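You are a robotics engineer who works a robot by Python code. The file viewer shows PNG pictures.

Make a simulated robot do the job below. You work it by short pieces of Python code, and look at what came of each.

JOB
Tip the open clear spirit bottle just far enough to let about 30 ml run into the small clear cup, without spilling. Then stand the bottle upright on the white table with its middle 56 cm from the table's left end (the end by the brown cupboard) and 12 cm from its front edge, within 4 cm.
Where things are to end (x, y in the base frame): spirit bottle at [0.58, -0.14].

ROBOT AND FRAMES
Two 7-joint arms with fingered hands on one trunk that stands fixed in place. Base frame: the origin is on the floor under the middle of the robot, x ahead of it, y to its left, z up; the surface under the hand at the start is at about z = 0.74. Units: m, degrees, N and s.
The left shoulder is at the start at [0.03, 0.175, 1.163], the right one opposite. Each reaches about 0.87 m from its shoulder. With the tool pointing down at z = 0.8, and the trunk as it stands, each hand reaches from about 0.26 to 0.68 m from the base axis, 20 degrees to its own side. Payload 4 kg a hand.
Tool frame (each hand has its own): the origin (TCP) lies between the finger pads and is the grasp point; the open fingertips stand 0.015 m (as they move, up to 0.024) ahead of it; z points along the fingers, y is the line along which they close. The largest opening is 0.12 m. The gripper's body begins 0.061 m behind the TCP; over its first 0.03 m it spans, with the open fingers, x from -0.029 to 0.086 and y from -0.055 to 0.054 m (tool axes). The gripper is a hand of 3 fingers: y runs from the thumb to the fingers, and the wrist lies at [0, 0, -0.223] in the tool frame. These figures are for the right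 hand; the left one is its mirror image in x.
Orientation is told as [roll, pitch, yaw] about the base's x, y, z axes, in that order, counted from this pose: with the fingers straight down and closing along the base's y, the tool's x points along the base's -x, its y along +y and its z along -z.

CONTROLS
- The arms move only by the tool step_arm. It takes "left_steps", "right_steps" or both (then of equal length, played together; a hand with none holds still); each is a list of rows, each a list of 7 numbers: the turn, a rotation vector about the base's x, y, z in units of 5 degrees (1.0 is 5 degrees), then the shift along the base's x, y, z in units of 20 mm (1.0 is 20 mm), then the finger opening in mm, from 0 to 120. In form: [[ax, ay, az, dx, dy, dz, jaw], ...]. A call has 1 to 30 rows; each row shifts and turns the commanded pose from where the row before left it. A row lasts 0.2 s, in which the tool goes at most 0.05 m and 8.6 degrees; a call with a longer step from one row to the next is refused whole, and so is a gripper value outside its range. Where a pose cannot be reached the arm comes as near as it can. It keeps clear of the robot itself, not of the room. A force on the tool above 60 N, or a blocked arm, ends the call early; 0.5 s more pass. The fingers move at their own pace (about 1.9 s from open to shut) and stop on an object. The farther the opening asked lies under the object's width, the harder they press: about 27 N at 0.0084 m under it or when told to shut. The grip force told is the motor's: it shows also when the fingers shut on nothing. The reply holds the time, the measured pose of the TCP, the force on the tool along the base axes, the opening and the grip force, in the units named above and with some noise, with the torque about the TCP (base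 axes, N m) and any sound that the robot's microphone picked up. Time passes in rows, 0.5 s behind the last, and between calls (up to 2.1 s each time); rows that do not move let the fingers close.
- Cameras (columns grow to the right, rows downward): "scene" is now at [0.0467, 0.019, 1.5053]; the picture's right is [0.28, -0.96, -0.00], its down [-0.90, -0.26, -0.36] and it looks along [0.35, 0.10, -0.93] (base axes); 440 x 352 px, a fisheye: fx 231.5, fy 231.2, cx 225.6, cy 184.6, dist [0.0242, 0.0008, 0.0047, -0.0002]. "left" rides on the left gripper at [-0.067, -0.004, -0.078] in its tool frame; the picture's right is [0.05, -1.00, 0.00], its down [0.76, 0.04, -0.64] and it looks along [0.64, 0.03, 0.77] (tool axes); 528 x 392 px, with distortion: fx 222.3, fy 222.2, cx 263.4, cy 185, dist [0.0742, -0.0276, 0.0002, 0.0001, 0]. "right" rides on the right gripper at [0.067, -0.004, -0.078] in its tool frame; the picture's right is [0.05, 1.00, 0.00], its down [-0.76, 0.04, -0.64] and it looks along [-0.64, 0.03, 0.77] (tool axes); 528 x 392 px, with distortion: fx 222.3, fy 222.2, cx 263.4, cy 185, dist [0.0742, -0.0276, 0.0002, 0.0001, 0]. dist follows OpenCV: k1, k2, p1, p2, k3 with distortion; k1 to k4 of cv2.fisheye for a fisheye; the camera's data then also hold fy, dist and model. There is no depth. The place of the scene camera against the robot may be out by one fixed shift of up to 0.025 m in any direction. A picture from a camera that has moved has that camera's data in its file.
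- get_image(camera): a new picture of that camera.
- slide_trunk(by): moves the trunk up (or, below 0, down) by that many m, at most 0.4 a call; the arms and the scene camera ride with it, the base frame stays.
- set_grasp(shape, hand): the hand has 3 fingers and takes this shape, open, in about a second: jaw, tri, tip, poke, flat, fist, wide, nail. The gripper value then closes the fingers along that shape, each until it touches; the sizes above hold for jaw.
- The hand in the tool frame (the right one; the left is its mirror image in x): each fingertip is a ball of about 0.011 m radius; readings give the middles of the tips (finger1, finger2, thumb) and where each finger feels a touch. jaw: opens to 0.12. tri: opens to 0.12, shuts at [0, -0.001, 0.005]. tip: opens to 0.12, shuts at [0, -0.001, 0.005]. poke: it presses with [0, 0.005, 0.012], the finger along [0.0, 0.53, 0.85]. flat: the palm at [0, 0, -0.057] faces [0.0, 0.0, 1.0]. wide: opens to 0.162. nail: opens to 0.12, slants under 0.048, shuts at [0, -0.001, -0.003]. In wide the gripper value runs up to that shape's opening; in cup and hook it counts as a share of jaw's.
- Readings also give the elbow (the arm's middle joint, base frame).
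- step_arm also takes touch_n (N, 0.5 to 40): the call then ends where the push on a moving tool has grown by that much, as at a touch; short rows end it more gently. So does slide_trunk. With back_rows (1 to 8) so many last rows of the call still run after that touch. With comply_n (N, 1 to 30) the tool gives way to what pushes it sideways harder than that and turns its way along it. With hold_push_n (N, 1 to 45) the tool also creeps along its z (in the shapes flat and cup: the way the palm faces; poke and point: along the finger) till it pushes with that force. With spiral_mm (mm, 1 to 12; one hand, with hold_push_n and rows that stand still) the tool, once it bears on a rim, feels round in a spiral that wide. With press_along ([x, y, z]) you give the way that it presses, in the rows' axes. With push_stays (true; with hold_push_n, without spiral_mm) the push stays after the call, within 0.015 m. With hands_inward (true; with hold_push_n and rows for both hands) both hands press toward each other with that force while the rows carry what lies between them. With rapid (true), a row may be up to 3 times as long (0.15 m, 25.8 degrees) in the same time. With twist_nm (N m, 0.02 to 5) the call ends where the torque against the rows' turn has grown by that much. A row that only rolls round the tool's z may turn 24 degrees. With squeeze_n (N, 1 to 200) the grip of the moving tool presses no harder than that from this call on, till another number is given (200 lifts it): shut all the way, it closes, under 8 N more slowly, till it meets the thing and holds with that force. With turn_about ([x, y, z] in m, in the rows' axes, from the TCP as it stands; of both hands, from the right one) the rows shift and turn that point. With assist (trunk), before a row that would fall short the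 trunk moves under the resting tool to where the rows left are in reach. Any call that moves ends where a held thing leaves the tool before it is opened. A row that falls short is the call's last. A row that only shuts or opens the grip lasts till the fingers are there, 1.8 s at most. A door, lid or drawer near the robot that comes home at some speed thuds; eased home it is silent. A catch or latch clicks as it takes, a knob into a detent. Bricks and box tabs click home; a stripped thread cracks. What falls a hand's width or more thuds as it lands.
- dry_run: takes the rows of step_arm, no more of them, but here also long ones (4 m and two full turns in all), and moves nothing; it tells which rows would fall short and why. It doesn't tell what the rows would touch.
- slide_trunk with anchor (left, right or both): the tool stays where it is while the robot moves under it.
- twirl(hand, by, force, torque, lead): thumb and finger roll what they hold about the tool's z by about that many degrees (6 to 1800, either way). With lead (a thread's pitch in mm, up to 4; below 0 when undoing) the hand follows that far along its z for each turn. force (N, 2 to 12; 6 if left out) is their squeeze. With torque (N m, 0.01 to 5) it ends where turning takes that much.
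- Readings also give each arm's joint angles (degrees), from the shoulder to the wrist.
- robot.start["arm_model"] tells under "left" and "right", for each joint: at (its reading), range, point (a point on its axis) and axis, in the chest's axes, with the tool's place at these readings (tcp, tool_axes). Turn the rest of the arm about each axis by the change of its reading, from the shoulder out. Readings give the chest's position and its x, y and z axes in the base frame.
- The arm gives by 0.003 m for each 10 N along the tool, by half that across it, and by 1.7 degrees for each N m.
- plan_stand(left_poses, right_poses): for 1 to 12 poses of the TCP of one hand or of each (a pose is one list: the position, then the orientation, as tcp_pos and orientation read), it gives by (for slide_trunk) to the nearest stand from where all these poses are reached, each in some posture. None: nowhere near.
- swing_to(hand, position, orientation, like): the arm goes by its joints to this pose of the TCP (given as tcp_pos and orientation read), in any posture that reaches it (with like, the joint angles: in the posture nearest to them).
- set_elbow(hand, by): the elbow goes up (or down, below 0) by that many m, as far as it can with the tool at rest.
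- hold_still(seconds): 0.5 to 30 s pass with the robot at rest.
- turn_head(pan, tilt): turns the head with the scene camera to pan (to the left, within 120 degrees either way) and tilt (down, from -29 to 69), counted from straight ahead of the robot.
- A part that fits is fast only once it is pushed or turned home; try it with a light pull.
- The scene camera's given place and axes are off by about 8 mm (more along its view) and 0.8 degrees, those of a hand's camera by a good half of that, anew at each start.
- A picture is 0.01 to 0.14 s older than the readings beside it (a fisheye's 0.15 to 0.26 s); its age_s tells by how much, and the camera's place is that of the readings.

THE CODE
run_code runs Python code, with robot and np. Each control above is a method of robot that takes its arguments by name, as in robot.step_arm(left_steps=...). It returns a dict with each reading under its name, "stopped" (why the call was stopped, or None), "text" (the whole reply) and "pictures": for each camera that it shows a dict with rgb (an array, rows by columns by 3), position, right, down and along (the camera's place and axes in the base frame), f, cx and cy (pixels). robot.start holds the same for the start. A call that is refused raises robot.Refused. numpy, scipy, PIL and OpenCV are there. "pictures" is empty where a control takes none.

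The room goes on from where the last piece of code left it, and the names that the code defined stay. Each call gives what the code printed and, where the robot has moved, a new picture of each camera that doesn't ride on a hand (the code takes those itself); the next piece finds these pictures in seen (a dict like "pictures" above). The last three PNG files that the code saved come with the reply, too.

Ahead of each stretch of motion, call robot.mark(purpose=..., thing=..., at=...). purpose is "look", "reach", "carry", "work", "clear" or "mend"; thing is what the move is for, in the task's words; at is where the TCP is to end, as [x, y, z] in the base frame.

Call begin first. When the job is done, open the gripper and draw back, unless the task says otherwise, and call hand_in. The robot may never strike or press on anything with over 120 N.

Request:
begin()

```text
The code runs in /workdir/runs/start0.
clock: 0.0
left_tcp_pos: [0.4145, 0.1709, 1.109]
left_orientation: [0.0, 0.1, 0.0]
left_wrist_force: [0.8, 0.2, -0.2]
left_moment: [-0.02, -0.03, 0.0]
left_grip_width: 0.1199
left_gripper_force: 0.1
left_shape: jaw
left_fingertips: [[-0.014, 0.0711, 0.0051], [0.0148, 0.071, 0.005], [0.0006, -0.0725, 0.0026]]
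left_joint angles: [-9.8, 15.0, -0.8, 111.9, -23.1, 58.5, 112.1]
left_elbow: [0.1481, 0.2647, 1.4643]
right_tcp_pos: [0.5129, -0.2841, 1.0849]
right_orientation: [0.0, 0.0, 0.0]
right_wrist_force: [0.3, 0.6, 0.8]
right_moment: [0.01, 0.0, 0.02]
right_grip_width: 0.1196
right_gripper_force: 0.1
right_shape: jaw
right_fingertips: [[0.0149, 0.0697, 0.0053], [-0.0149, 0.07, 0.0055], [0.0003, -0.0712, 0.0026]]
right_joint angles: [3.4, 29.0, -4.0, 86.5, -20.1, 63.6, -88.0]
right_elbow: [0.2229, -0.2821, 1.4165]
trunk travel left (down, up): [-0.225, 0.315]
chest position: [0.0008, 0.0007, 1.1635]
chest axes: [[1.0, 0.0, -0.0004], [0.0, 1.0, 0.0], [0.0004, 0.0, 1.0]]
head pan, tilt: [16.0, 68.8]
at 0 s; pictures: scene
```

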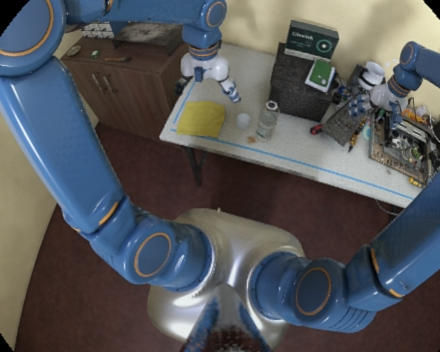

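```python
import numpy as np, cv2
from PIL import Image
print(robot.start.keys())
print(robot.start['arm_model'])
pics={}
for c in ['scene','left','right']:
    r=robot.get_image(camera=c)
    p=r['pictures'][c]
    pics[c]=p
    print(c,{k:v for k,v in p.items() if k!='rgb'})
Image.fromarray(pics['scene']['rgb'][0:230,130:440]).resize((1240,920),Image.BICUBIC).save('s.png')
Image.fromarray(pics['left']['rgb']).resize((1056,784),Image.BICUBIC).save('l.png')
Image.fromarray(pics['right']['rgb']).resize((1056,784),Image.BICUBIC).save('r.png')
```

```text
dict_keys(['stopped', 'text', 'clock', 'left_tcp_pos', 'left_orientation', 'left_wrist_force', 'left_moment', 'left_grip_width', 'left_gripper_force', 'left_shape', 'left_fingertips', 'left_joint angles', 'left_elbow', 'right_tcp_pos', 'right_orientation', 'right_wrist_force', 'right_moment', 'right_grip_width', 'right_gripper_force', 'right_shape', 'right_fingertips', 'right_joint angles', 'right_elbow', 'trunk travel left (down, up)', 'chest position', 'chest axes', 'head pan, tilt', 'pictures', 'arm_model'])
{'left': {'at': [-9.83, 14.99, -0.85, 111.92, -23.13, 58.54, 112.14], 'range': [[-129.0, 129.0], [-84.0, 118.0], [-147.0, 147.0], [2.0, 147.0], [-164.0, 164.0], [-115.0, 115.0], [-172.0, 172.0]], 'point': [[0.0296, 0.1201, -0.1501], [0.0296, 0.175, 0.0002], [0.055, 0.2039, 0.0923], [0.1486, 0.2632, 0.3004], [0.2476, 0.2382, 0.2774], [0.4127, 0.171, 0.1684], [0.4128, 0.171, 0.0984]], 'axis': [[-0.0003, 0.3429, 0.9394], [0.1708, 0.9256, -0.3378], [-0.2544, -0.2898, -0.9227], [0.1567, 0.9291, -0.335], [-0.7904, 0.3214, 0.5216], [0.3768, 0.9263, 0.0002], [-0.0004, -0.0001, 1.0]], 'slides': [False, False, False, False, False, False, False], 'tcp': [0.4128, 0.171, -0.0542], 'tool_axes': [[-1.0, -0.0001, -0.0004], [-0.0001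, 1.0, 0.0001], [0.0004, 0.0001, -1.0]]}, 'right': {'at': [3.41, 29.0, -4.04, 86.46, -20.12, 63.58, -88.04], 'range': [[-129.0, 129.0], [-84.0, 118.0], [-147.0, 147.0], [2.0, 147.0], [-164.0, 164.0], [-115.0, 115.0], [-172.0, 172.0]], 'point': [[0.0296, -0.1201, -0.1501], [0.0296, -0.175, 0.0002], [0.0779, -0.2077, 0.0813], [0.2217, -0.282, 0.2526], [0.3252, -0.2909, 0.2391], [0.5122, -0.2844, 0.1462], [0.5122, -0.2844, 0.0762]], 'axis': [[0.0003, 0.3429, -0.9394], [0.0594, 0.9377, 0.3423], [0.4836, -0.327, 0.8119], [0.1207, 0.9436, 0.3082], [0.8952, 0.0307, -0.4447], [-0.0342, 0.9994, 0.0], [0.0003, 0.0, -1.0]], 'slides': [False, False, False, False, False, False, False], 'tcp': [0.5122, -0.2844, -0.0764], 'tool_axes': [[-1.0, 0.0, -0.0003], [0.0, 1.0, 0.0], [0.0003, 0.0, -1.0]]}}
scene {'position': array([0.0467, 0.019 , 1.5053]), 'right': array([ 2.754e-01, -9.613e-01, -1.000e-04]), 'down': array([-0.8961, -0.2567, -0.362 ]), 'along': array([ 0.348 ,  0.0998, -0.9322]), 'f': 231.5, 'cx': 225.6, 'cy': 184.6, 'fy': 231.2, 'dist': array([ 0.0242,  0.0008,  0.0047, -0.0002]), 'model': 'fisheye', 'age_s': 0.207}
left {'position': array([0.4813, 0.1664, 1.186 ]), 'right': array([-5.460e-02, -9.985e-01,  6.000e-04]), 'down': array([-0.7631,  0.0421,  0.6449]), 'along': array([-0.6439,  0.0348, -0.7643]), 'f': 222.3, 'cx': 263.4, 'cy': 185.0, 'fy': 222.2, 'dist': array([ 0.0742, -0.0276,  0.0002,  0.0001,  0.    ]), 'model': 'radial', 'age_s': 0.044}
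right {'position': array([ 0.4454, -0.2887,  1.1651]), 'right': array([-5.400e-02,  9.985e-01,  1.000e-04]), 'down': array([0.7655, 0.0413, 0.6421]), 'along': array([ 0.6411,  0.0347, -0.7666]), 'f': 222.3, 'cx': 263.4, 'cy': 185.0, 'fy': 222.2, 'dist': array([ 0.0742, -0.0276,  0.0002,  0.0001,  0.    ]), 'model': 'radial', 'age_s': 0.031}
at 0 s; pictures: s.png, l.png, r.png
```

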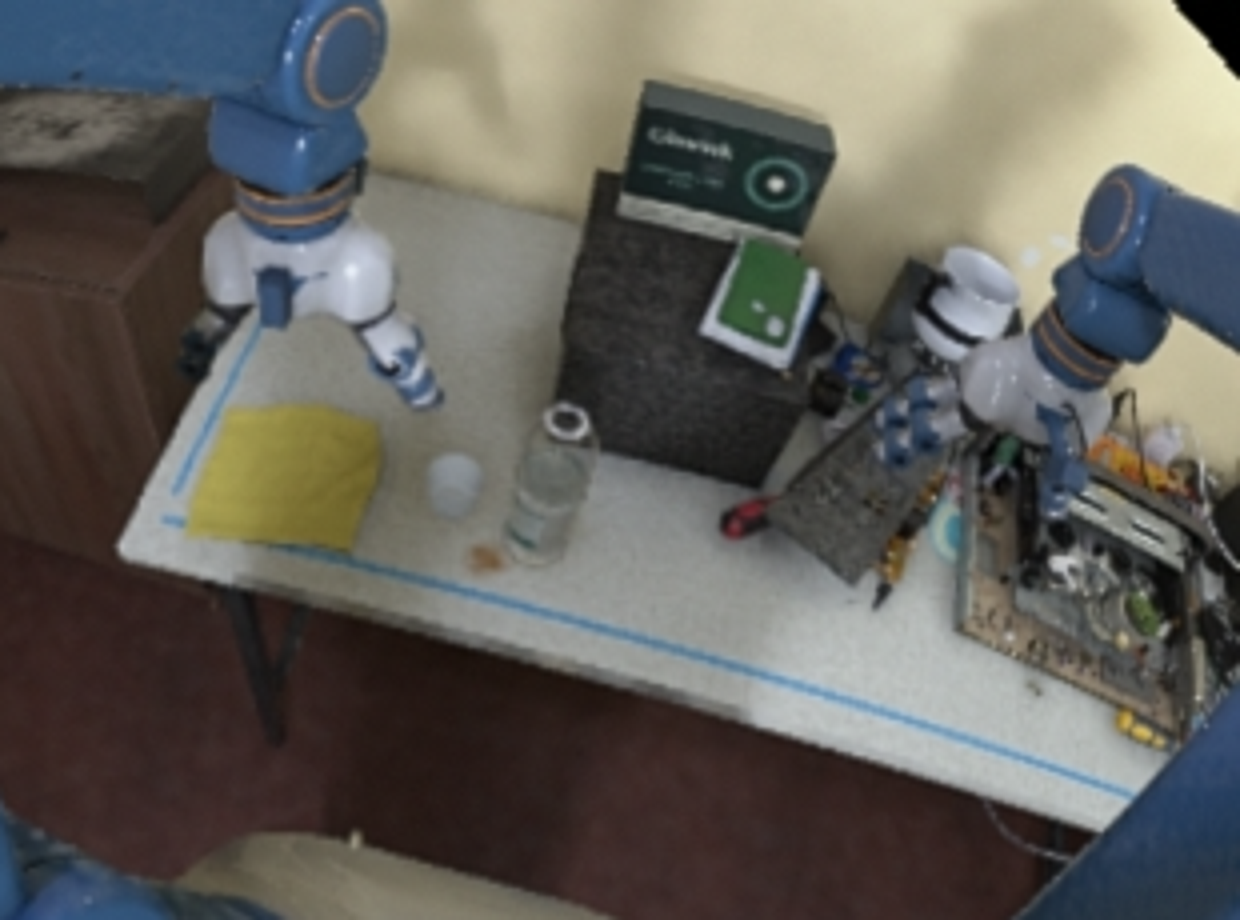

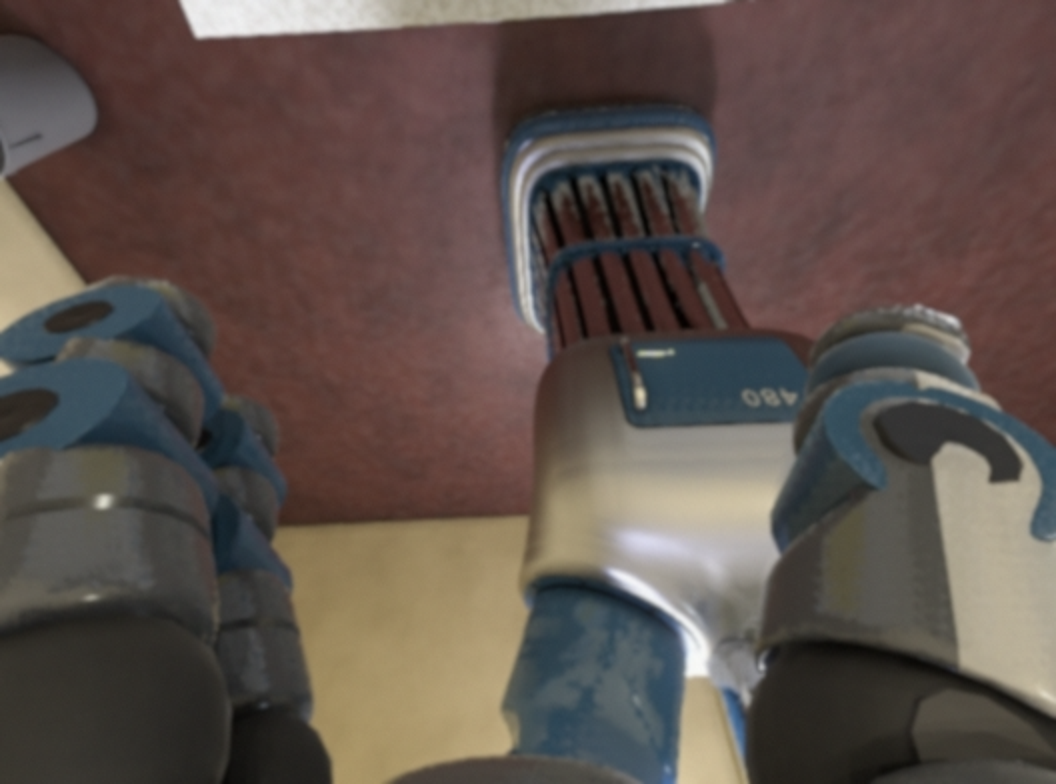

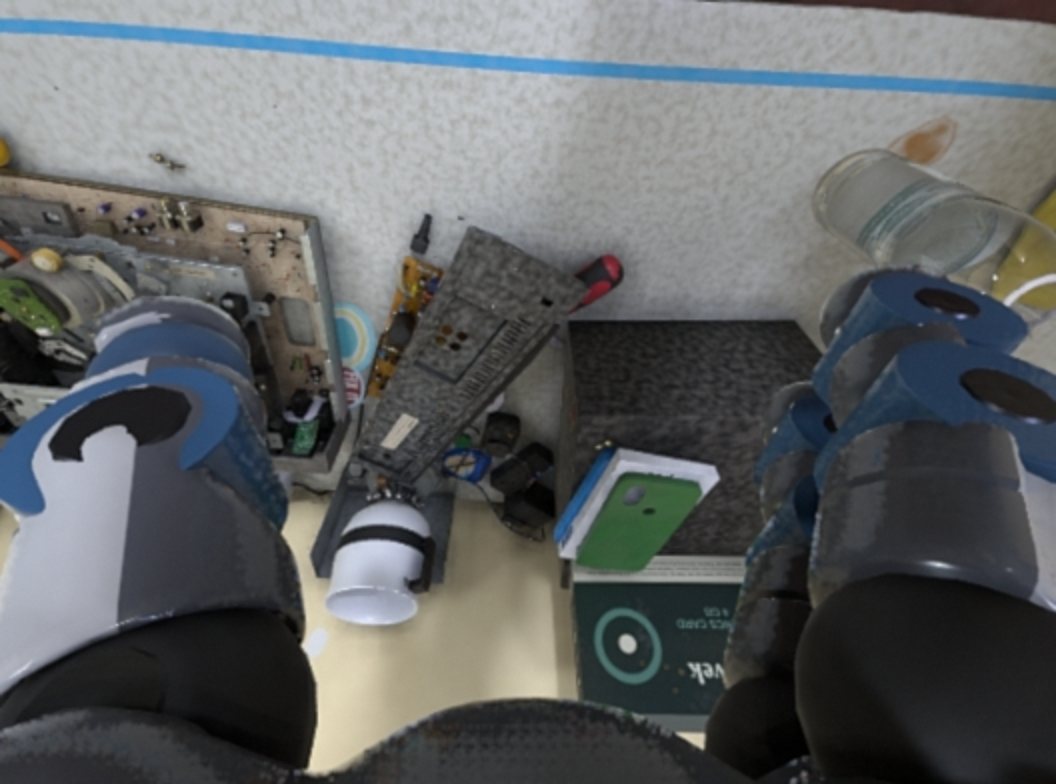

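```python
from scipy.spatial.transform import Rotation as Rot
def ray(p,u,v):
    K=np.array([[p['f'],0,p['cx']],[0,p['fy'],p['cy']],[0,0,1.]])
    pt=np.array([[[u,v]]],float)
    if p['model']=='fisheye': x,y=cv2.fisheye.undistortPoints(pt,K,np.array(p['dist']))[0,0]
    else: x,y=cv2.undistortPoints(pt,K,np.array(p['dist']))[0,0]
    d=x*p['right']+y*p['down']+p['along']
    return d/np.linalg.norm(d)
def onz(p,u,v,z):
    d=ray(p,u,v); return p['position']+d*(z-p['position'][2])/d[2]
def proj(p,X):
    X=np.atleast_2d(np.array(X,float))-p['position']
    c=np.stack([X@p['right'],X@p['down'],X@p['along']],1)
    K=np.array([[p['f'],0,p['cx']],[0,p['fy'],p['cy']],[0,0,1.]])
    if p['model']=='fisheye': o=cv2.fisheye.projectPoints(c[None],np.zeros(3),np.zeros(3),K,np.array(p['dist']))[0][0]
    else: o=cv2.projectPoints(c,np.zeros(3),np.zeros(3),K,np.array(p['dist']))[0][:,0]
    return o
def avg(cam,n=8):
    ims=[];
    for i in range(n):
        p=robot.get_image(camera=cam)['pictures'][cam]; ims.append(p['rgb'].astype(float))
    p=dict(p); p['rgb']=np.clip(np.mean(ims,0),0,255).astype(np.uint8); return p
def crop(p,u0,v0,u1,v1,s,name,pts=None,grid=10,gain=None):
    im=p['rgb'][v0:v1,u0:u1]
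    if gain is not None:
        im=np.clip((im.astype(float)-gain[0])*255/(gain[1]-gain[0]),0,255).astype(np.uint8)
    im=cv2.resize(im,None,fx=s,fy=s,interpolation=cv2.INTER_CUBIC).copy()
    if grid:
        for u in range((u0//grid+1)*grid,u1,grid):
            x=int((u-u0+.5)*s); cv2.line(im,(x,0),(x,8),(255,0,0),1); cv2.putText(im,str(u),(x-12,20),0,0.4,(255,0,0),1)
        for v in range((v0//grid+1)*grid,v1,grid):
            y=int((v-v0+.5)*s); cv2.line(im,(0,y),(8,y),(255,0,0),1); cv2.putText(im,str(v),(10,y+4),0,0.4,(255,0,0),1)
    if pts is not None:
        for q in pts:
            cv2.circle(im,(int((q[0]-u0+.5)*s),int((q[1]-v0+.5)*s)),1,(255,0,255),-1)
    Image.fromarray(im).save(name)
S0=avg('scene',12); R0=avg('right',8)
crop(S0,225,90,295,155,14,'s.png')
crop(R0,390,40,528,180,7,'r.png')
print(onz(S0,159.5,137,0.74), onz(S0,243.5,125,0.74), onz(S0,263.5,136,0.74),onz(S0,400,205,0.74))
```

```text
[0.45690311 0.41321581 0.74      ] [0.60104334 0.10264766 0.74      ] [0.57222035 0.01367315 0.74      ] [ 0.4445432  -0.62161255  0.74      ]
at 0 s; pictures: s.png, r.png
```

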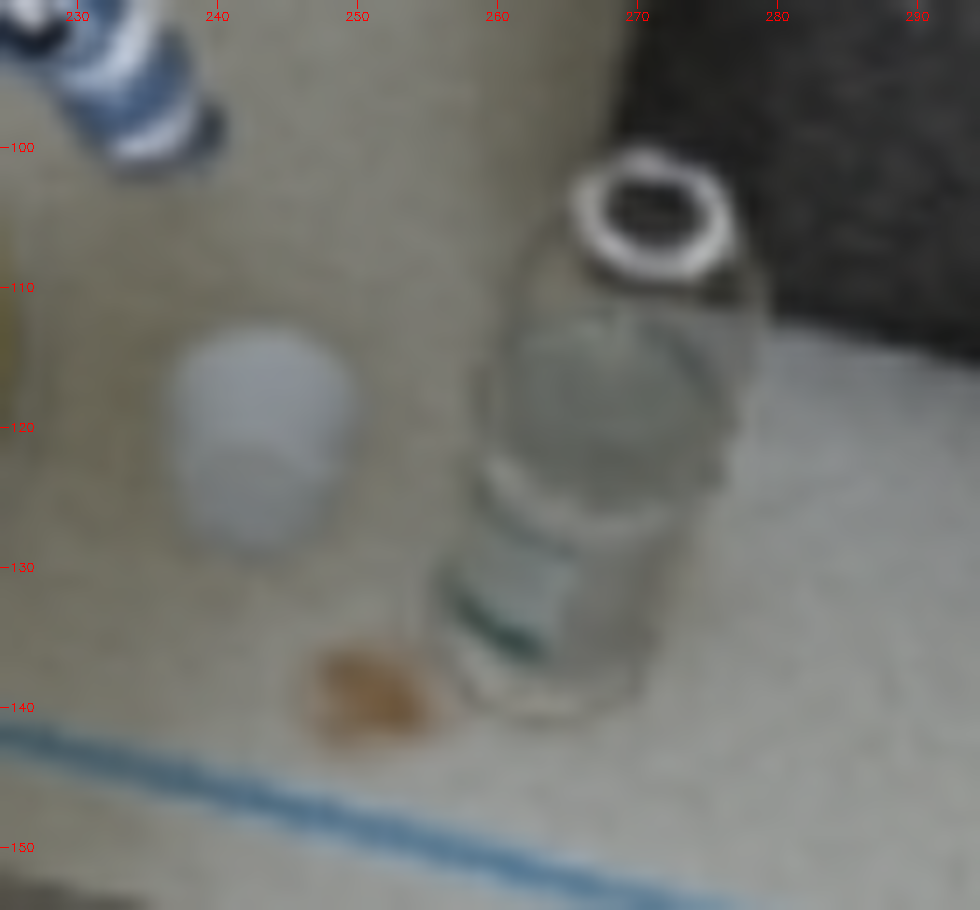

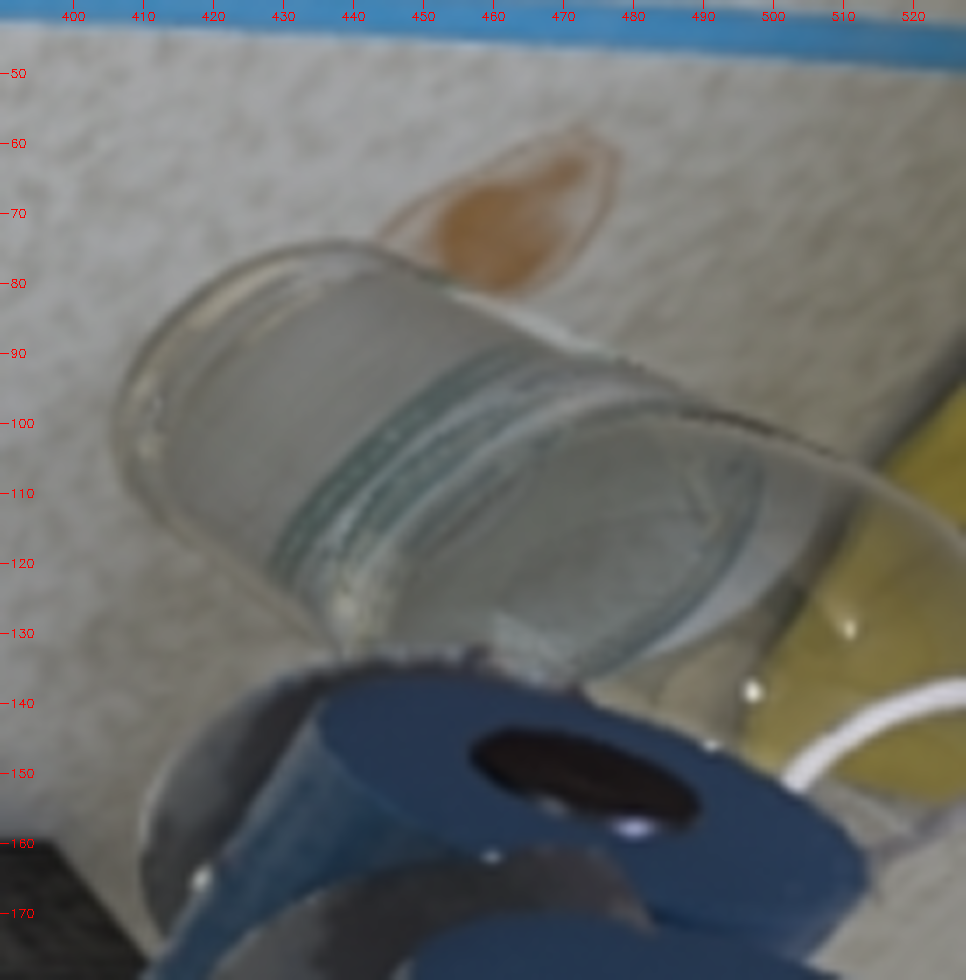

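```python
def tri(obs):
    A=np.zeros((3,3));b=np.zeros(3)
    for p,u,v in obs:
        d=ray(p,u,v);M=np.eye(3)-np.outer(d,d);A+=M;b+=M@p['position']
    X=np.linalg.solve(A,b)
    return X.round(4),[round(float(np.linalg.norm(np.cross(X-p['position'],ray(p,u,v)))),4) for p,u,v in obs]
print('stain',tri([(S0,251,139.3),(R0,461,72)]), onz(S0,251,139.3,.74), onz(R0,461,72,.74))
print('boxcorner',tri([(S0,320,121.5),(R0,284.5,160.5)]),onz(S0,320,121.5,.74),onz(R0,284.5,160.5,.74))
print('boxcorner2',onz(R0,398,160.5,.74))
print('screwdriver',tri([(S0,312.5,130.5),(R0,305,133)]))
for z in [.88,.9,.92,.94,.96]: print(z,onz(S0,271,105,z), onz(S0,268,118.5,z-.07))
print('bottom',onz(S0,263.5,134,.74),onz(R0,427,96,.74))
print('cup',onz(S0,242.3,124.5,.74),onz(S0,243.2,118.5,.78),onz(S0,243.2,118.5,.79))
crop(S0,150,30,440,220,4,'s.png',grid=20)
crop(R0,0,0,528,392,2,'r.png',grid=40)
```

```text
stain (array([0.5373, 0.0557, 0.7397]), [0.0048, 0.0048]) [0.54232815 0.05792297 0.74      ] [0.53318699 0.05143226 0.74      ]
boxcorner (array([ 0.7465, -0.2199,  0.7136]), [0.0033, 0.0033]) [ 0.72714857 -0.21123547  0.74      ] [ 0.72550698 -0.22534722  0.74      ]
boxcorner2 [0.71325187 0.02717234 0.74      ]
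screwdriver (array([ 0.6654, -0.1856,  0.7323]), [0.0061, 0.0061])
0.88 [0.61578629 0.01471565 0.88      ] [0.60810392 0.01336101 0.81      ]
0.9 [0.59758426 0.01485269 0.9       ] [0.59195538 0.01352321 0.83      ]
0.92 [0.57938224 0.01498972 0.92      ] [0.57580684 0.01368542 0.85      ]
0.94 [0.56118022 0.01512675 0.94      ] [0.5596583  0.01384762 0.87      ]
0.96 [0.54297819 0.01526379 0.96      ] [0.54350977 0.01400982 0.89      ]
bottom [0.58164588 0.01558415 0.74      ] [0.57397676 0.01608632 0.74      ]
cup [0.60208578 0.10791535 0.74      ] [0.60253485 0.10692887 0.78      ] [0.59487134 0.10571655 0.79      ]
at 0 s; pictures: s.png, r.png
```

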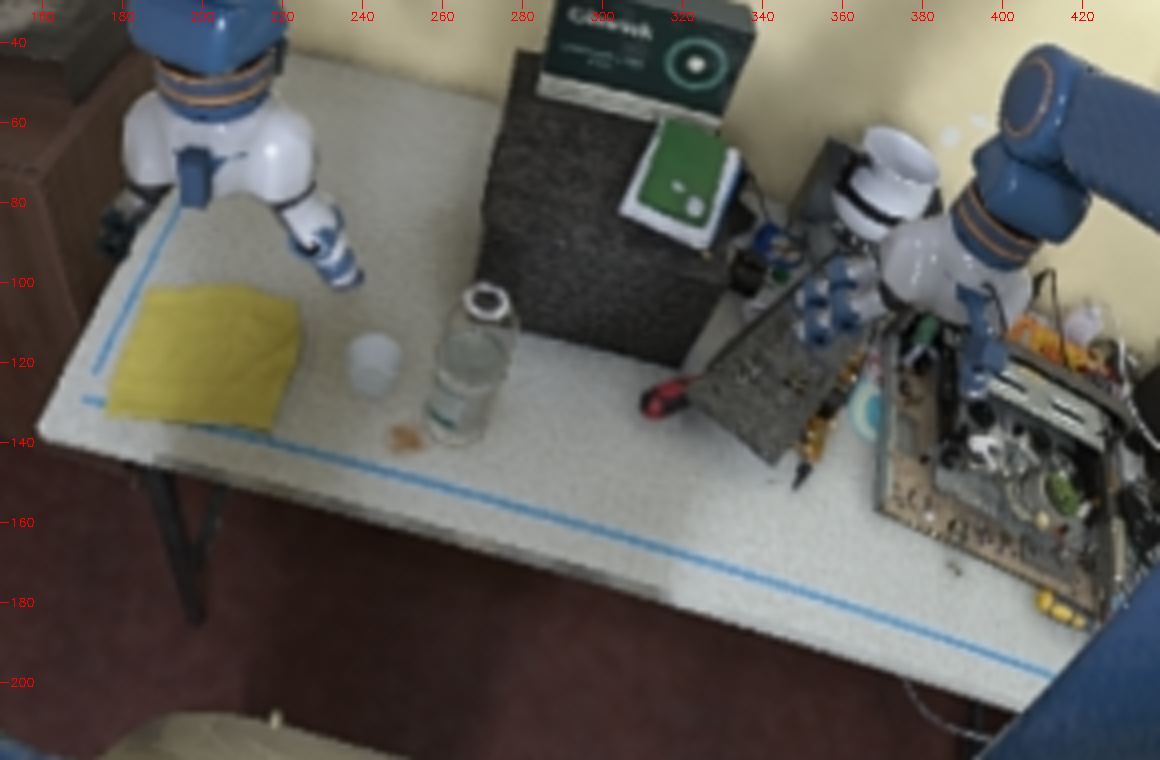

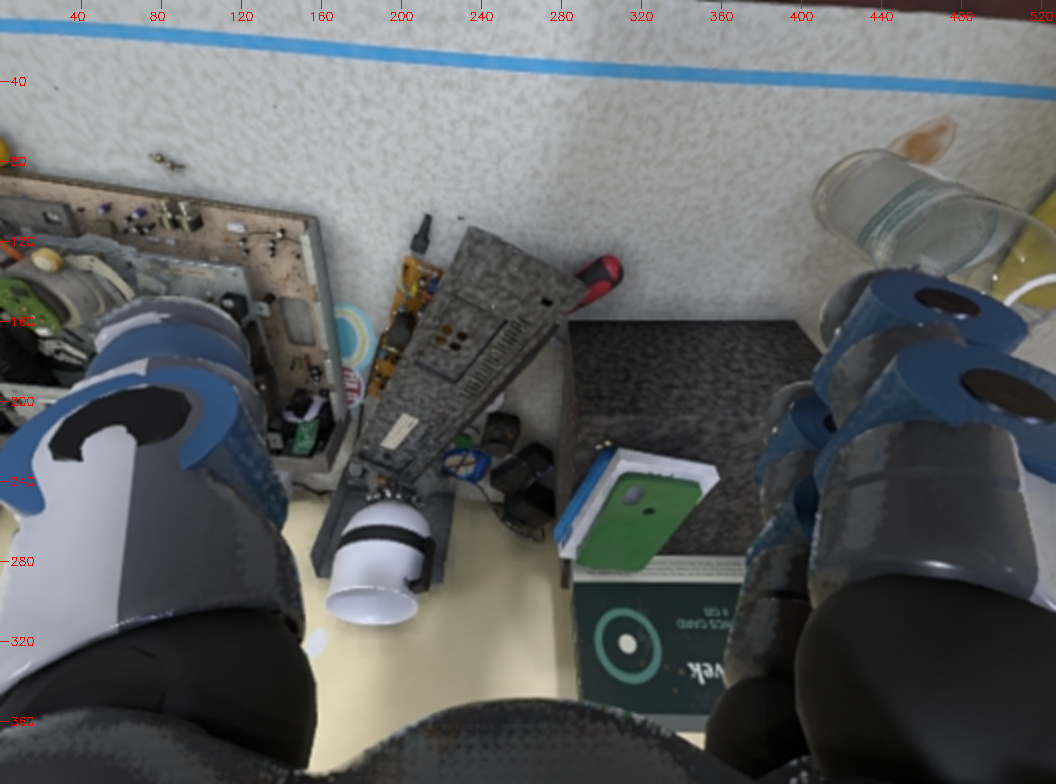

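```python
for s in [1,1,1,3,3,3,3]:
    r=robot.hold_still(seconds=s)
    print(s,r['clock'],r['right_wrist_force'],r['right_moment'],r['left_wrist_force'])
print(r['text'])
```

```text
1 1.0 [-0.4, 0.6, 0.0] [-0.01, 0.0, -0.01] [1.3, -0.4, -0.8]
1 2.0 [0.3, -0.9, 1.8] [0.02, 0.05, -0.01] [-0.4, 0.0, 0.9]
1 3.0 [0.2, -0.2, 0.2] [0.01, 0.01, -0.03] [0.0, 0.3, 0.2]
3 6.0 [0.4, -0.3, -0.2] [0.01, -0.01, 0.02] [0.2, -0.4, 0.3]
3 9.0 [0.0, 0.5, -0.2] [0.0, -0.01, 0.01] [0.7, 0.3, 0.2]
3 12.0 [-0.1, 0.1, -1.6] [0.0, 0.03, 0.0] [-0.2, -0.2, 0.2]
3 15.0 [0.9, -0.9, 0.6] [0.02, 0.01, -0.01] [-0.5, -1.5, -0.6]
clock: 15.0
left_tcp_pos: [0.4145, 0.1709, 1.109]
left_orientation: [0.0, 0.1, 0.0]
left_wrist_force: [-0.5, -1.5, -0.6]
left_mean force: [-0.01, -0.02, 0.03]
left_moment: [0.0, 0.0, -0.03]
left_grip_width: 0.1199
left_gripper_force: 0.0
left_shape: jaw
left_fingertips: [[-0.014, 0.0711, 0.0051], [0.0148, 0.071, 0.005], [0.0006, -0.0725, 0.0026]]
left_joint angles: [-9.8, 15.0, -0.8, 111.9, -23.1, 58.5, 112.1]
left_elbow: [0.1481, 0.2647, 1.4643]
right_tcp_pos: [0.5129, -0.2841, 1.0849]
right_orientation: [0.0, 0.0, 0.0]
right_wrist_force: [0.9, -0.9, 0.6]
right_mean force: [-0.07, 0.09, -0.05]
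right_moment: [0.02, 0.01, -0.01]
right_grip_width: 0.1196
right_gripper_force: 0.0
right_shape: jaw
right_fingertips: [[0.0149, 0.0697, 0.0053], [-0.0149, 0.07, 0.0055], [0.0003, -0.0712, 0.0026]]
right_joint angles: [3.4, 29.0, -4.0, 86.5, -20.1, 63.6, -88.0]
right_elbow: [0.2229, -0.2821, 1.4165]
trunk travel left (down, up): [-0.225, 0.315]
chest position: [0.0008, 0.0007, 1.1635]
chest axes: [[1.0, 0.0, -0.0004], [0.0, 1.0, 0.0], [0.0004, 0.0, 1.0]]
head pan, tilt: [16.0, 68.8]
at 15 s; pictures: scene
```

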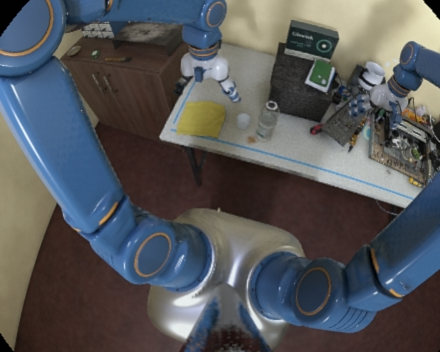

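```python
from scipy.spatial.transform import Slerp
RR0=np.diag([-1.,1,-1])
def o2R(o): return Rot.from_euler('xyz',o,degrees=True).as_matrix()@RR0
def R2o(R): return Rot.from_matrix(R@RR0).as_euler('xyz',degrees=True)
def handR(hand,psi,down):
    a,b=np.radians([psi,down])
    z=np.array([np.cos(a)*np.cos(b),np.sin(a)*np.cos(b),-np.sin(b)])
    up=np.array([np.cos(a)*np.sin(b),np.sin(a)*np.sin(b),np.cos(b)])
    x=up if hand=='right' else -up
    return np.stack([x,np.cross(z,x),z],1)
def pose(r,h): return np.array(r[h+'_tcp_pos']),o2R(r[h+'_orientation'])
def ease(n):
    t=np.arange(1,n+1)/n; return 0.7*(0.5-0.5*np.cos(np.pi*t))+0.3*t
def line(P0,P1,n,s=None):
    s=ease(n) if s is None else s
    sl=Slerp([0,1],Rot.from_matrix([P0[1],P1[1]]))
    return [(P0[0]+(P1[0]-P0[0])*t,sl(min(t,1)).as_matrix()) for t in s]
def rows(P0,Ps,jaw):
    out=[];p,R=P0
    for i,(q,Q) in enumerate(Ps):
        rv=Rot.from_matrix(Q@R.T).as_rotvec(degrees=True)/5
        j=jaw[i] if hasattr(jaw,'__len__') else jaw
        out.append([float(x) for x in list(rv)+list((q-p)/0.02)+[j]]);p,R=q,Q
    return out
def show(r,keys=('tcp_pos','orientation','wrist_force','mean force','moment','grip_width','gripper_force','joint angles','elbow'),hands=('left','right')):
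    print('t',r['clock'],'stopped',r['stopped'])
    for h in hands: print(h,{k:r.get(h+'_'+k) for k in keys if h+'_'+k in r})
last=r
PR=pose(r,'right');PL=pose(r,'left')
B=np.array([0.578,0.016]);C=np.array([0.600,0.107])
psi=75
dR=np.array([np.cos(np.radians(psi)),np.sin(np.radians(psi)),0])
PRpre=(np.array([*B,0.835])-0.10*dR,handR('right',psi,0))
phi=-42
dL=np.array([np.cos(np.radians(phi)),np.sin(np.radians(phi)),0])
PLv=(np.array([*C,0.825])-0.115*dL,handR('left',phi,0))
print(PRpre[0],R2o(PRpre[1]),PLv[0],R2o(PLv[1]))
rr=rows(PR,line(PR,PRpre,24),120);ll=rows(PL,line(PL,PLv,24),120)
print(np.abs(np.array(rr)).max(0))
d=robot.dry_run(left_steps=ll,right_steps=rr);print(d['text'])
PG=(np.array([*B,0.825]),handR('right',psi,0))
PP=(np.array([*B,0.83]),handR('right',psi,82))
rr2=rows(PR,line(PR,PRpre,10)+line(PRpre,PG,3)+line(PG,PP,8)+line(PP,(np.array([.58,-.14,.825]),handR('right',50,0)),8),120)
d=robot.dry_run(right_steps=rr2);print(d['text'])
```

```text
solution.py:74: UserWarning: Gimbal lock detected. Setting third angle to zero since it is not possible to uniquely determine all angles.
[ 0.5521181  -0.08059258  0.835     ] [105.  90.   0.] [0.51453835 0.18395002 0.825     ] [-42. -90.   0.]
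[9.33035531e-01 7.15943343e-01 9.33035531e-01 1.14093611e-01
 5.92045481e-01 7.27011170e-01 1.20000000e+02]
every row is in reach
left fingertips at the last pose, as now bent (base frame): [[0.565, 0.234, 0.84], [0.565, 0.234, 0.81], [0.467, 0.129, 0.825]]
right fingertips at the last pose, as now bent (base frame): [[0.621, -0.094, 0.852], [0.621, -0.094, 0.822], [0.483, -0.059, 0.837]]
every row is in reach
right fingertips at the last pose, as now bent (base frame): [[0.636, -0.181, 0.842], [0.636, -0.181, 0.812], [0.526, -0.092, 0.827]]
at 15 s; pictures: scene
```

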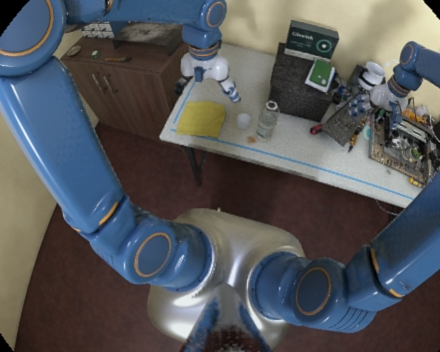

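```python
import warnings; warnings.filterwarnings('ignore')
robot.mark(purpose='look',thing='small clear cup',at=[float(x) for x in PLv[0]])
ll=rows(PL,line(PL,PLv,20),120)
r=robot.step_arm(left_steps=ll);show(r)
L1=avg('left',8)
print({k:v for k,v in L1.items() if k!='rgb'})
crop(L1,0,0,528,392,2,'l.png',grid=40)
```

```text
t 19.6 stopped None
left {'tcp_pos': [0.5129, 0.183, 0.8242], 'orientation': [-171.9, -89.7, 129.9], 'wrist_force': [-0.2, 0.6, -0.2], 'moment': [-0.04, -0.01, -0.03], 'grip_width': 0.1199, 'gripper_force': 0.0, 'joint angles': [40.3, 78.0, 0.6, 93.8, -82.5, -75.2, 83.1], 'elbow': [0.2843, 0.3888, 1.121]}
right {'tcp_pos': [0.5129, -0.2843, 1.0852], 'orientation': [0.0, 0.0, 0.0], 'wrist_force': [1.1, 0.2, -0.7], 'moment': [0.01, -0.01, -0.03], 'grip_width': 0.1196, 'gripper_force': 0.1, 'joint angles': [3.4, 29.0, -4.0, 86.4, -20.1, 63.7, -88.1], 'elbow': [0.2229, -0.2821, 1.4165]}
{'position': array([0.4528, 0.233 , 0.8915]), 'right': array([-0.6669, -0.7432, -0.0535]), 'down': array([-0.4495,  0.4585, -0.7667]), 'along': array([ 0.5943, -0.4872, -0.6398]), 'f': 222.3, 'cx': 263.4, 'cy': 185.0, 'fy': 222.2, 'dist': array([ 0.0742, -0.0276,  0.0002,  0.0001,  0.    ]), 'model': 'radial', 'age_s': 0.034}
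at 20 s; pictures: scene, l.png
```

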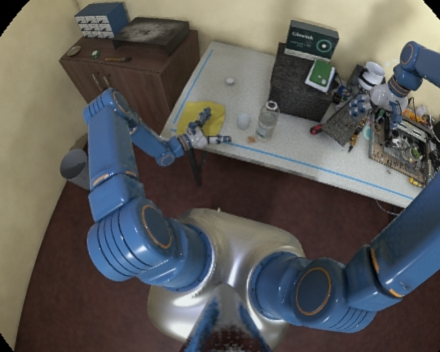

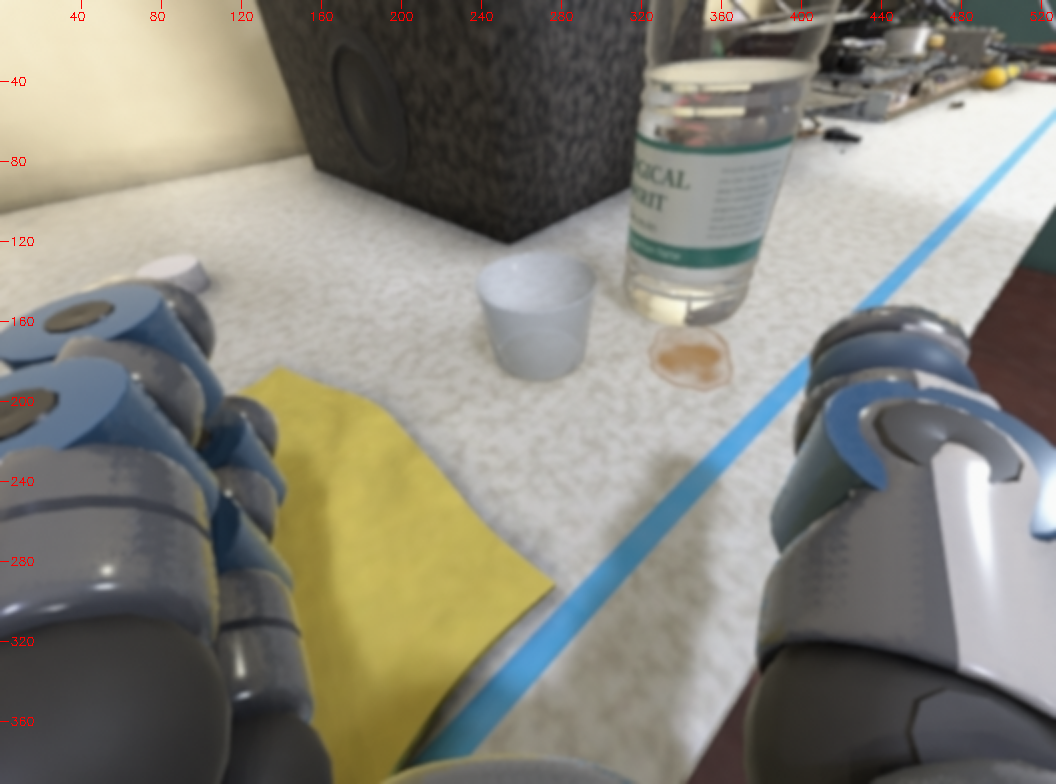

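```python
last=r
L1=avg('left',16);S1=avg('scene',10)
crop(L1,225,112,312,200,11,'c.png')
crop(L1,295,0,435,200,5,'b.png')
print('stain',tri([(S0,251,139.3),(R0,461,72),(L1,345,179)]),tri([(R0,461,72),(L1,345,179)]), onz(L1,345,179,.74))
print('box corner',onz(L1,254,121.5,.74),tri([(R0,398,160.5),(L1,254,121.5)]))
```

```text
stain (array([0.5367, 0.0546, 0.7422]), [0.0047, 0.0052, 0.0011]) (array([0.5357, 0.052 , 0.7408]), [0.0027, 0.0027]) [0.53909828 0.05042801 0.74      ]
box corner [0.72355424 0.02138639 0.74      ] (array([0.7139, 0.0269, 0.743 ]), [0.0023, 0.0023])
at 20 s; pictures: c.png, b.png
```

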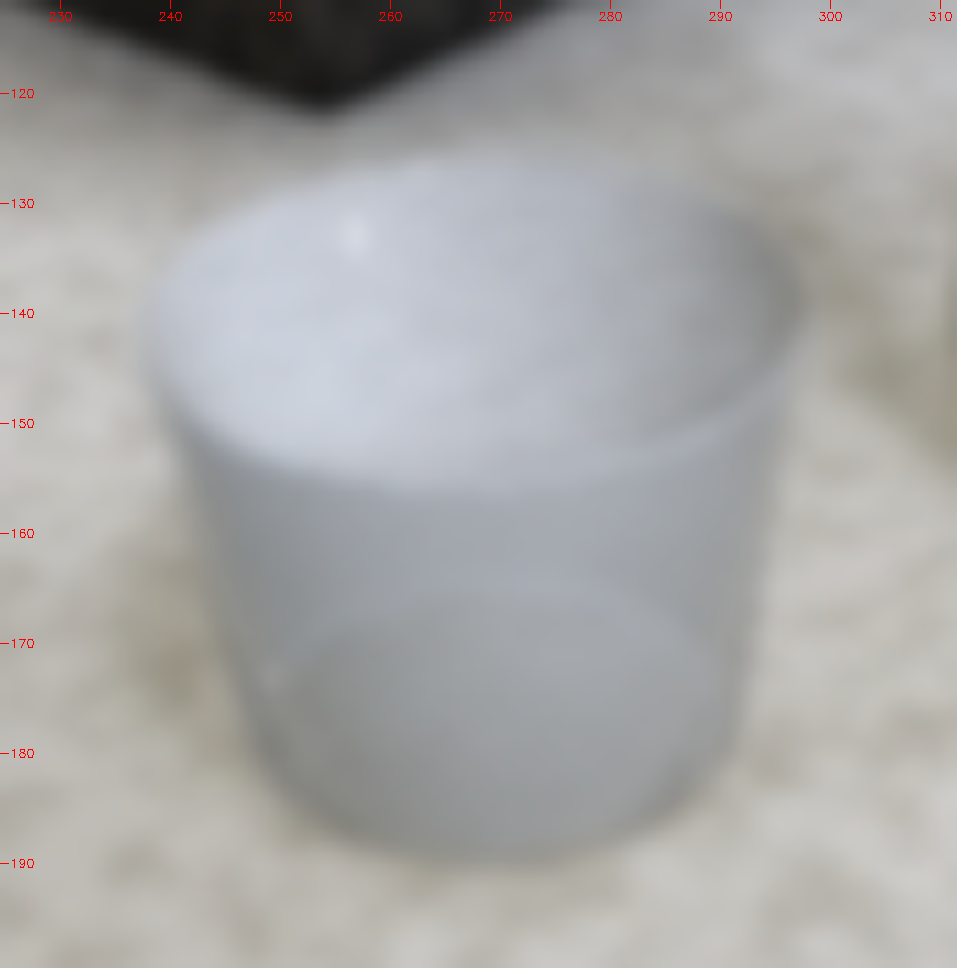

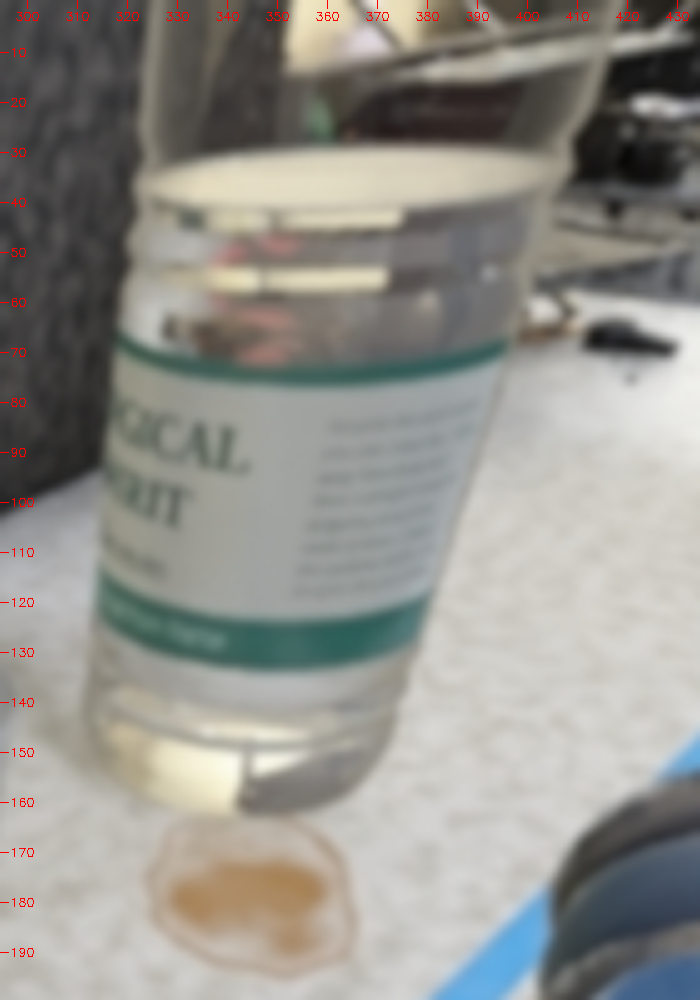

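```python
from scipy.optimize import least_squares
def circ(c,z,r,n=72):
    t=np.linspace(0,2*np.pi,n,endpoint=False);return np.stack([c[0]+r*np.cos(t),c[1]+r*np.sin(t),np.full(n,z)],1)
def fitc(p,pts,z):
    X=np.array([onz(p,u,v,z)[:2] for u,v in pts])
    s=least_squares(lambda q:np.linalg.norm(X-q[:2],axis=1)-q[2],[*X.mean(0),.02]);return s.x.round(4),np.abs(s.fun).max().round(4)
rim=[(237.7,142),(244,132),(255,127),(268,125.3),(282,127),(293,132),(298,139),(294,149),(283,154),(268,156.2),(254,154.6),(243,150.5)]
bot=[(247.5,180),(252,185.5),(260,188.8),(270,190),(280,188.5),(288,184.5),(291.8,178)]
for zt in [.74,.742]: print('cup bottom',zt,fitc(L1,bot,zt))
for z in [.78,.784,.788,.792]: print('rim',z,fitc(L1,rim,z))
liq=[(323,37.5),(340,31.5),(365,29),(390,29.5),(405,32.5),(390,38),(365,41.5),(340,41.5)]
for z in [.855,.858,.861,.864,.867]: print('liq',z,fitc(L1,liq,z))
# bottle silhouette tangents
def sil(p,pts):
    out=[]
    for u,v in pts:
        d=ray(p,u,v);n=np.array([-d[1],d[0]]);n/=np.linalg.norm(n);out.append((n,n@p['position'][:2]))
    return out
Ls=sil(L1,[(323.3,10),(317.8,68),(314,115)]);Rs=sil(L1,[(415.5,10),(396.5,68),(381,120)])
print(Ls,Rs)
Lr=sil(R0,[(450,78.5),(480,91.5)]);Rr=sil(R0,[(415,117),(436,132)])
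print(Lr,Rr)
A=[];b=[]
for n,c in Ls: A.append([*n,1]);b.append(c)
for n,c in Rs: A.append([*n,-1]);b.append(c)
for n,c in Lr: A.append([*n,-1]);b.append(c)
for n,c in Rr: A.append([*n,1]);b.append(c)
x=np.linalg.lstsq(np.array(A),np.array(b),rcond=None)[0];print(x,np.array(A)@x-b)
```

```text
cup bottom 0.74 (array([0.6012, 0.1013, 0.0254]), np.float64(0.0005))
cup bottom 0.742 (array([0.5993, 0.103 , 0.025 ]), np.float64(0.0005))
rim 0.78 (array([0.6083, 0.0957, 0.0319]), np.float64(0.0014))
rim 0.784 (array([0.6027, 0.1007, 0.0307]), np.float64(0.0013))
rim 0.788 (array([0.5971, 0.1056, 0.0296]), np.float64(0.0013))
rim 0.792 (array([0.5915, 0.1105, 0.0285]), np.float64(0.0012))
liq 0.855 (array([ 0.5896, -0.0171,  0.0374]), np.float64(0.0032))
liq 0.858 (array([0.5783, 0.0035, 0.0343]), np.float64(0.0029))
liq 0.861 (array([0.5671, 0.024 , 0.0313]), np.float64(0.0027))
liq 0.864 (array([0.5558, 0.0446, 0.0282]), np.float64(0.0024))
liq 0.867 (array([0.5446, 0.0652, 0.0251]), np.float64(0.0021))
[(array([0.8034015 , 0.59543768]), np.float64(0.5025171788760406)), (array([0.80427447, 0.59425801]), np.float64(0.502637595085944)), (array([0.80673501, 0.59091338]), np.float64(0.5029724302522921))] [(array([0.93578654, 0.35256708]), np.float64(0.5058722764725928)), (array([0.93482972, 0.35509631]), np.float64(0.5060283387184242)), (array([0.9357601 , 0.35263727]), np.float64(0.5058766547296772))]
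[(array([-0.95776952,  0.28753705]), np.float64(-0.5096024887401462)), (array([-0.95811705,  0.28637688]), np.float64(-0.5094223400048306))] [(array([-0.87472923,  0.48461198]), np.float64(-0.529511878366414)), (array([-0.87695129,  0.48057926]), np.float64(-0.5293373396446734))]
[0.56956495 0.01687097 0.00614958] [-0.02873265 -0.02837576 -0.02736559  0.02691751  0.02625915  0.02689926
 -0.03720801 -0.03760567  0.04562221  0.04411403]
at 20 s; pictures: none, as the robot has not moved
```

```python
s=least_squares(lambda q:[abs(n@q[:2]-c)-q[2] for n,c in Ls+Rs+Lr+Rr],[.577,.015,.033]);print(s.x,s.fun)
bb=[(316,153),(326,159.5),(342,163),(358,160),(368,154)]
print(fitc(L1,bb,.742),fitc(L1,bb,.745))
bb=[(405.5,102),(410,89),(422,78.5),(436,74),(409,111)]
print(fitc(R0,bb,.742),fitc(R0,bb,.746))
Bc=s.x[:2];rb=s.x[2]
pts=np.vstack([proj(S1,circ(Bc+[.006,.001],z,r_,24)) for z,r_ in [(.742,rb),(.859,rb-.001),(.92,.019)]]+[proj(S1,circ([.606,.104],z,r_,24)) for z,r_ in [(.742,.025),(.785,.0305)]])
crop(S1,225,90,295,155,14,'s.png',pts=pts)
pts=np.vstack([proj(R0,circ(Bc,z,r_,40)) for z,r_ in [(.744,rb),(.859,rb-.001),(.92,.019)]])
crop(R0,390,40,528,180,7,'r.png',pts=pts)
```

```text
[0.57225557 0.01335255 0.03440531] [ 4.10270166e-04  4.68784938e-05 -9.81685438e-04 -6.08568361e-05
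 -7.30692627e-04 -7.94313242e-05  2.41784120e-04  6.36302677e-04
  1.00870140e-03 -4.91270672e-04]
(array([0.5769, 0.0038, 0.0322]), np.float64(0.0012)) (array([0.5744, 0.0084, 0.0316]), np.float64(0.0012))
(array([0.5712, 0.0122, 0.034 ]), np.float64(0.0005)) (array([0.57  , 0.0093, 0.0337]), np.float64(0.0005))
at 20 s; pictures: s.png, r.png
```

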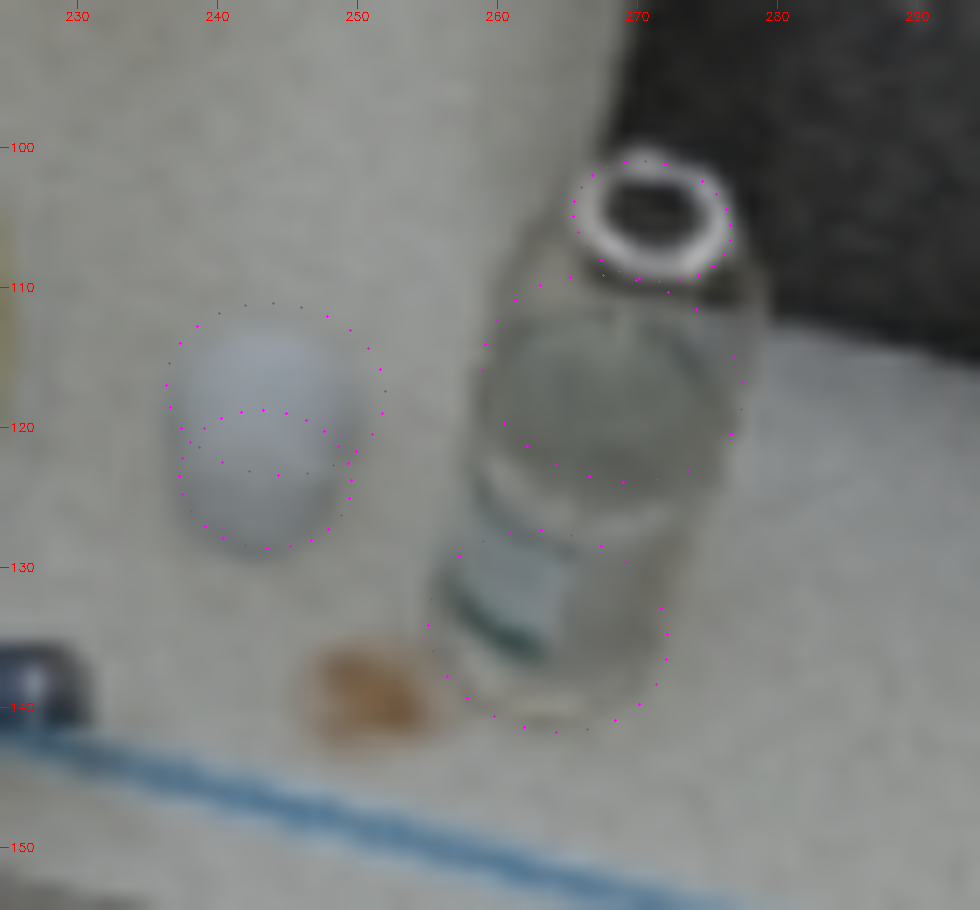

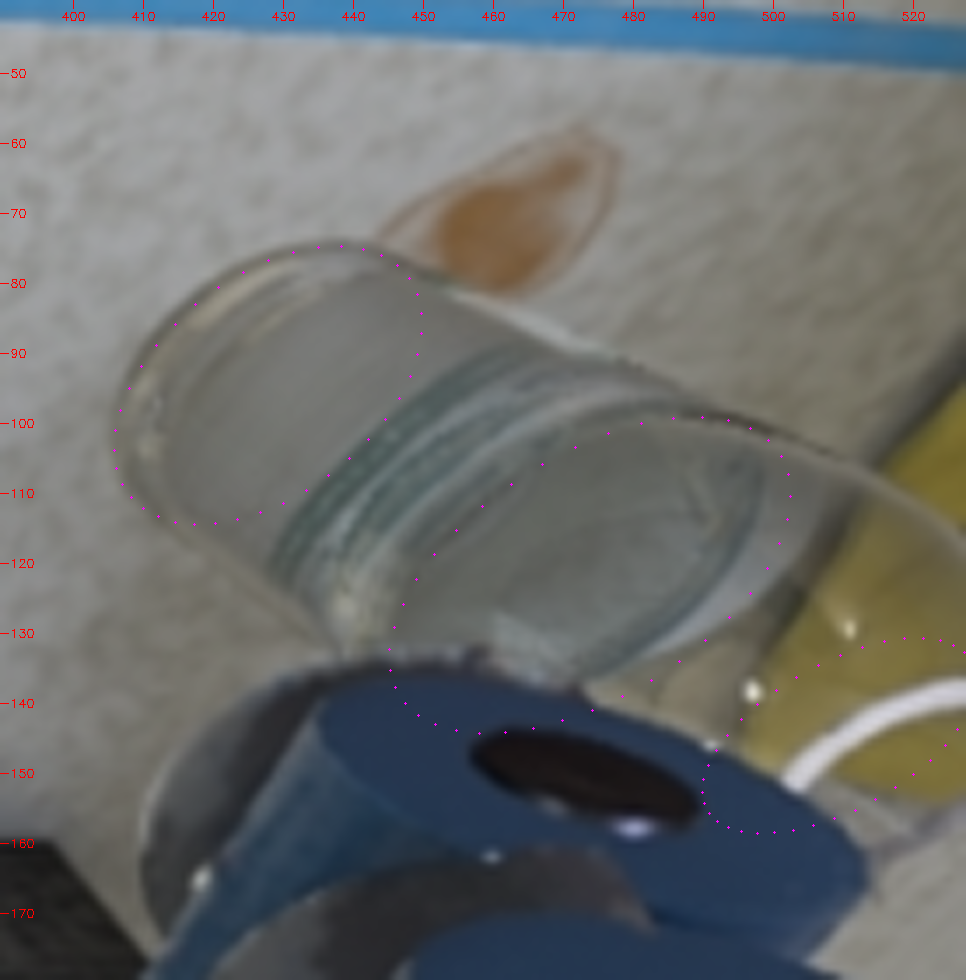

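```python
B=np.array([0.5725,0.0135]);C=np.array([0.599,0.103])
psi=74
dR=np.array([np.cos(np.radians(psi)),np.sin(np.radians(psi)),0])
PR=pose(last,'right')
PRpre=(np.array([*B,0.895])-0.11*dR,handR('right',psi,0))
robot.mark(purpose='reach',thing='spirit bottle',at=[float(B[0]),float(B[1]),0.82])
rr=rows(PR,line(PR,PRpre,23),120)
r=robot.step_arm(right_steps=rr);show(r);last=r
R1=avg('right',10)
print({k:v for k,v in R1.items() if k!='rgb'})
crop(R1,0,0,528,392,2,'r.png',grid=40)
crop(R1,200,0,330,130,7,'r2.png',grid=10)
```

```text
t 24.6 stopped None
left {'tcp_pos': [0.5133, 0.1829, 0.8239], 'orientation': [-167.2, -89.8, 125.1], 'wrist_force': [-0.6, 0.4, 0.1], 'moment': [0.01, -0.03, 0.02], 'grip_width': 0.1199, 'gripper_force': 0.2, 'joint angles': [40.3, 78.0, 0.6, 93.7, -82.4, -75.1, 83.2], 'elbow': [0.2843, 0.3888, 1.121]}
right {'tcp_pos': [0.5421, -0.0926, 0.8972], 'orientation': [-13.9, 89.9, -120.1], 'wrist_force': [0.2, 0.3, 0.0], 'moment': [-0.02, 0.01, 0.0], 'grip_width': 0.1196, 'gripper_force': 0.0, 'joint angles': [37.2, 76.3, 17.7, 79.2, 58.1, 65.1, -63.7], 'elbow': [0.3017, -0.3709, 1.1402]}
{'position': array([ 0.5174, -0.1668,  0.9642]), 'right': array([ 0.9593, -0.2769,  0.0546]), 'down': array([-0.1385, -0.6303, -0.7639]), 'along': array([ 0.246 ,  0.7253, -0.6431]), 'f': 222.3, 'cx': 263.4, 'cy': 185.0, 'fy': 222.2, 'dist': array([ 0.0742, -0.0276,  0.0002,  0.0001,  0.    ]), 'model': 'radial', 'age_s': 0.04}
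at 25 s; pictures: scene, r.png, r2.png
```

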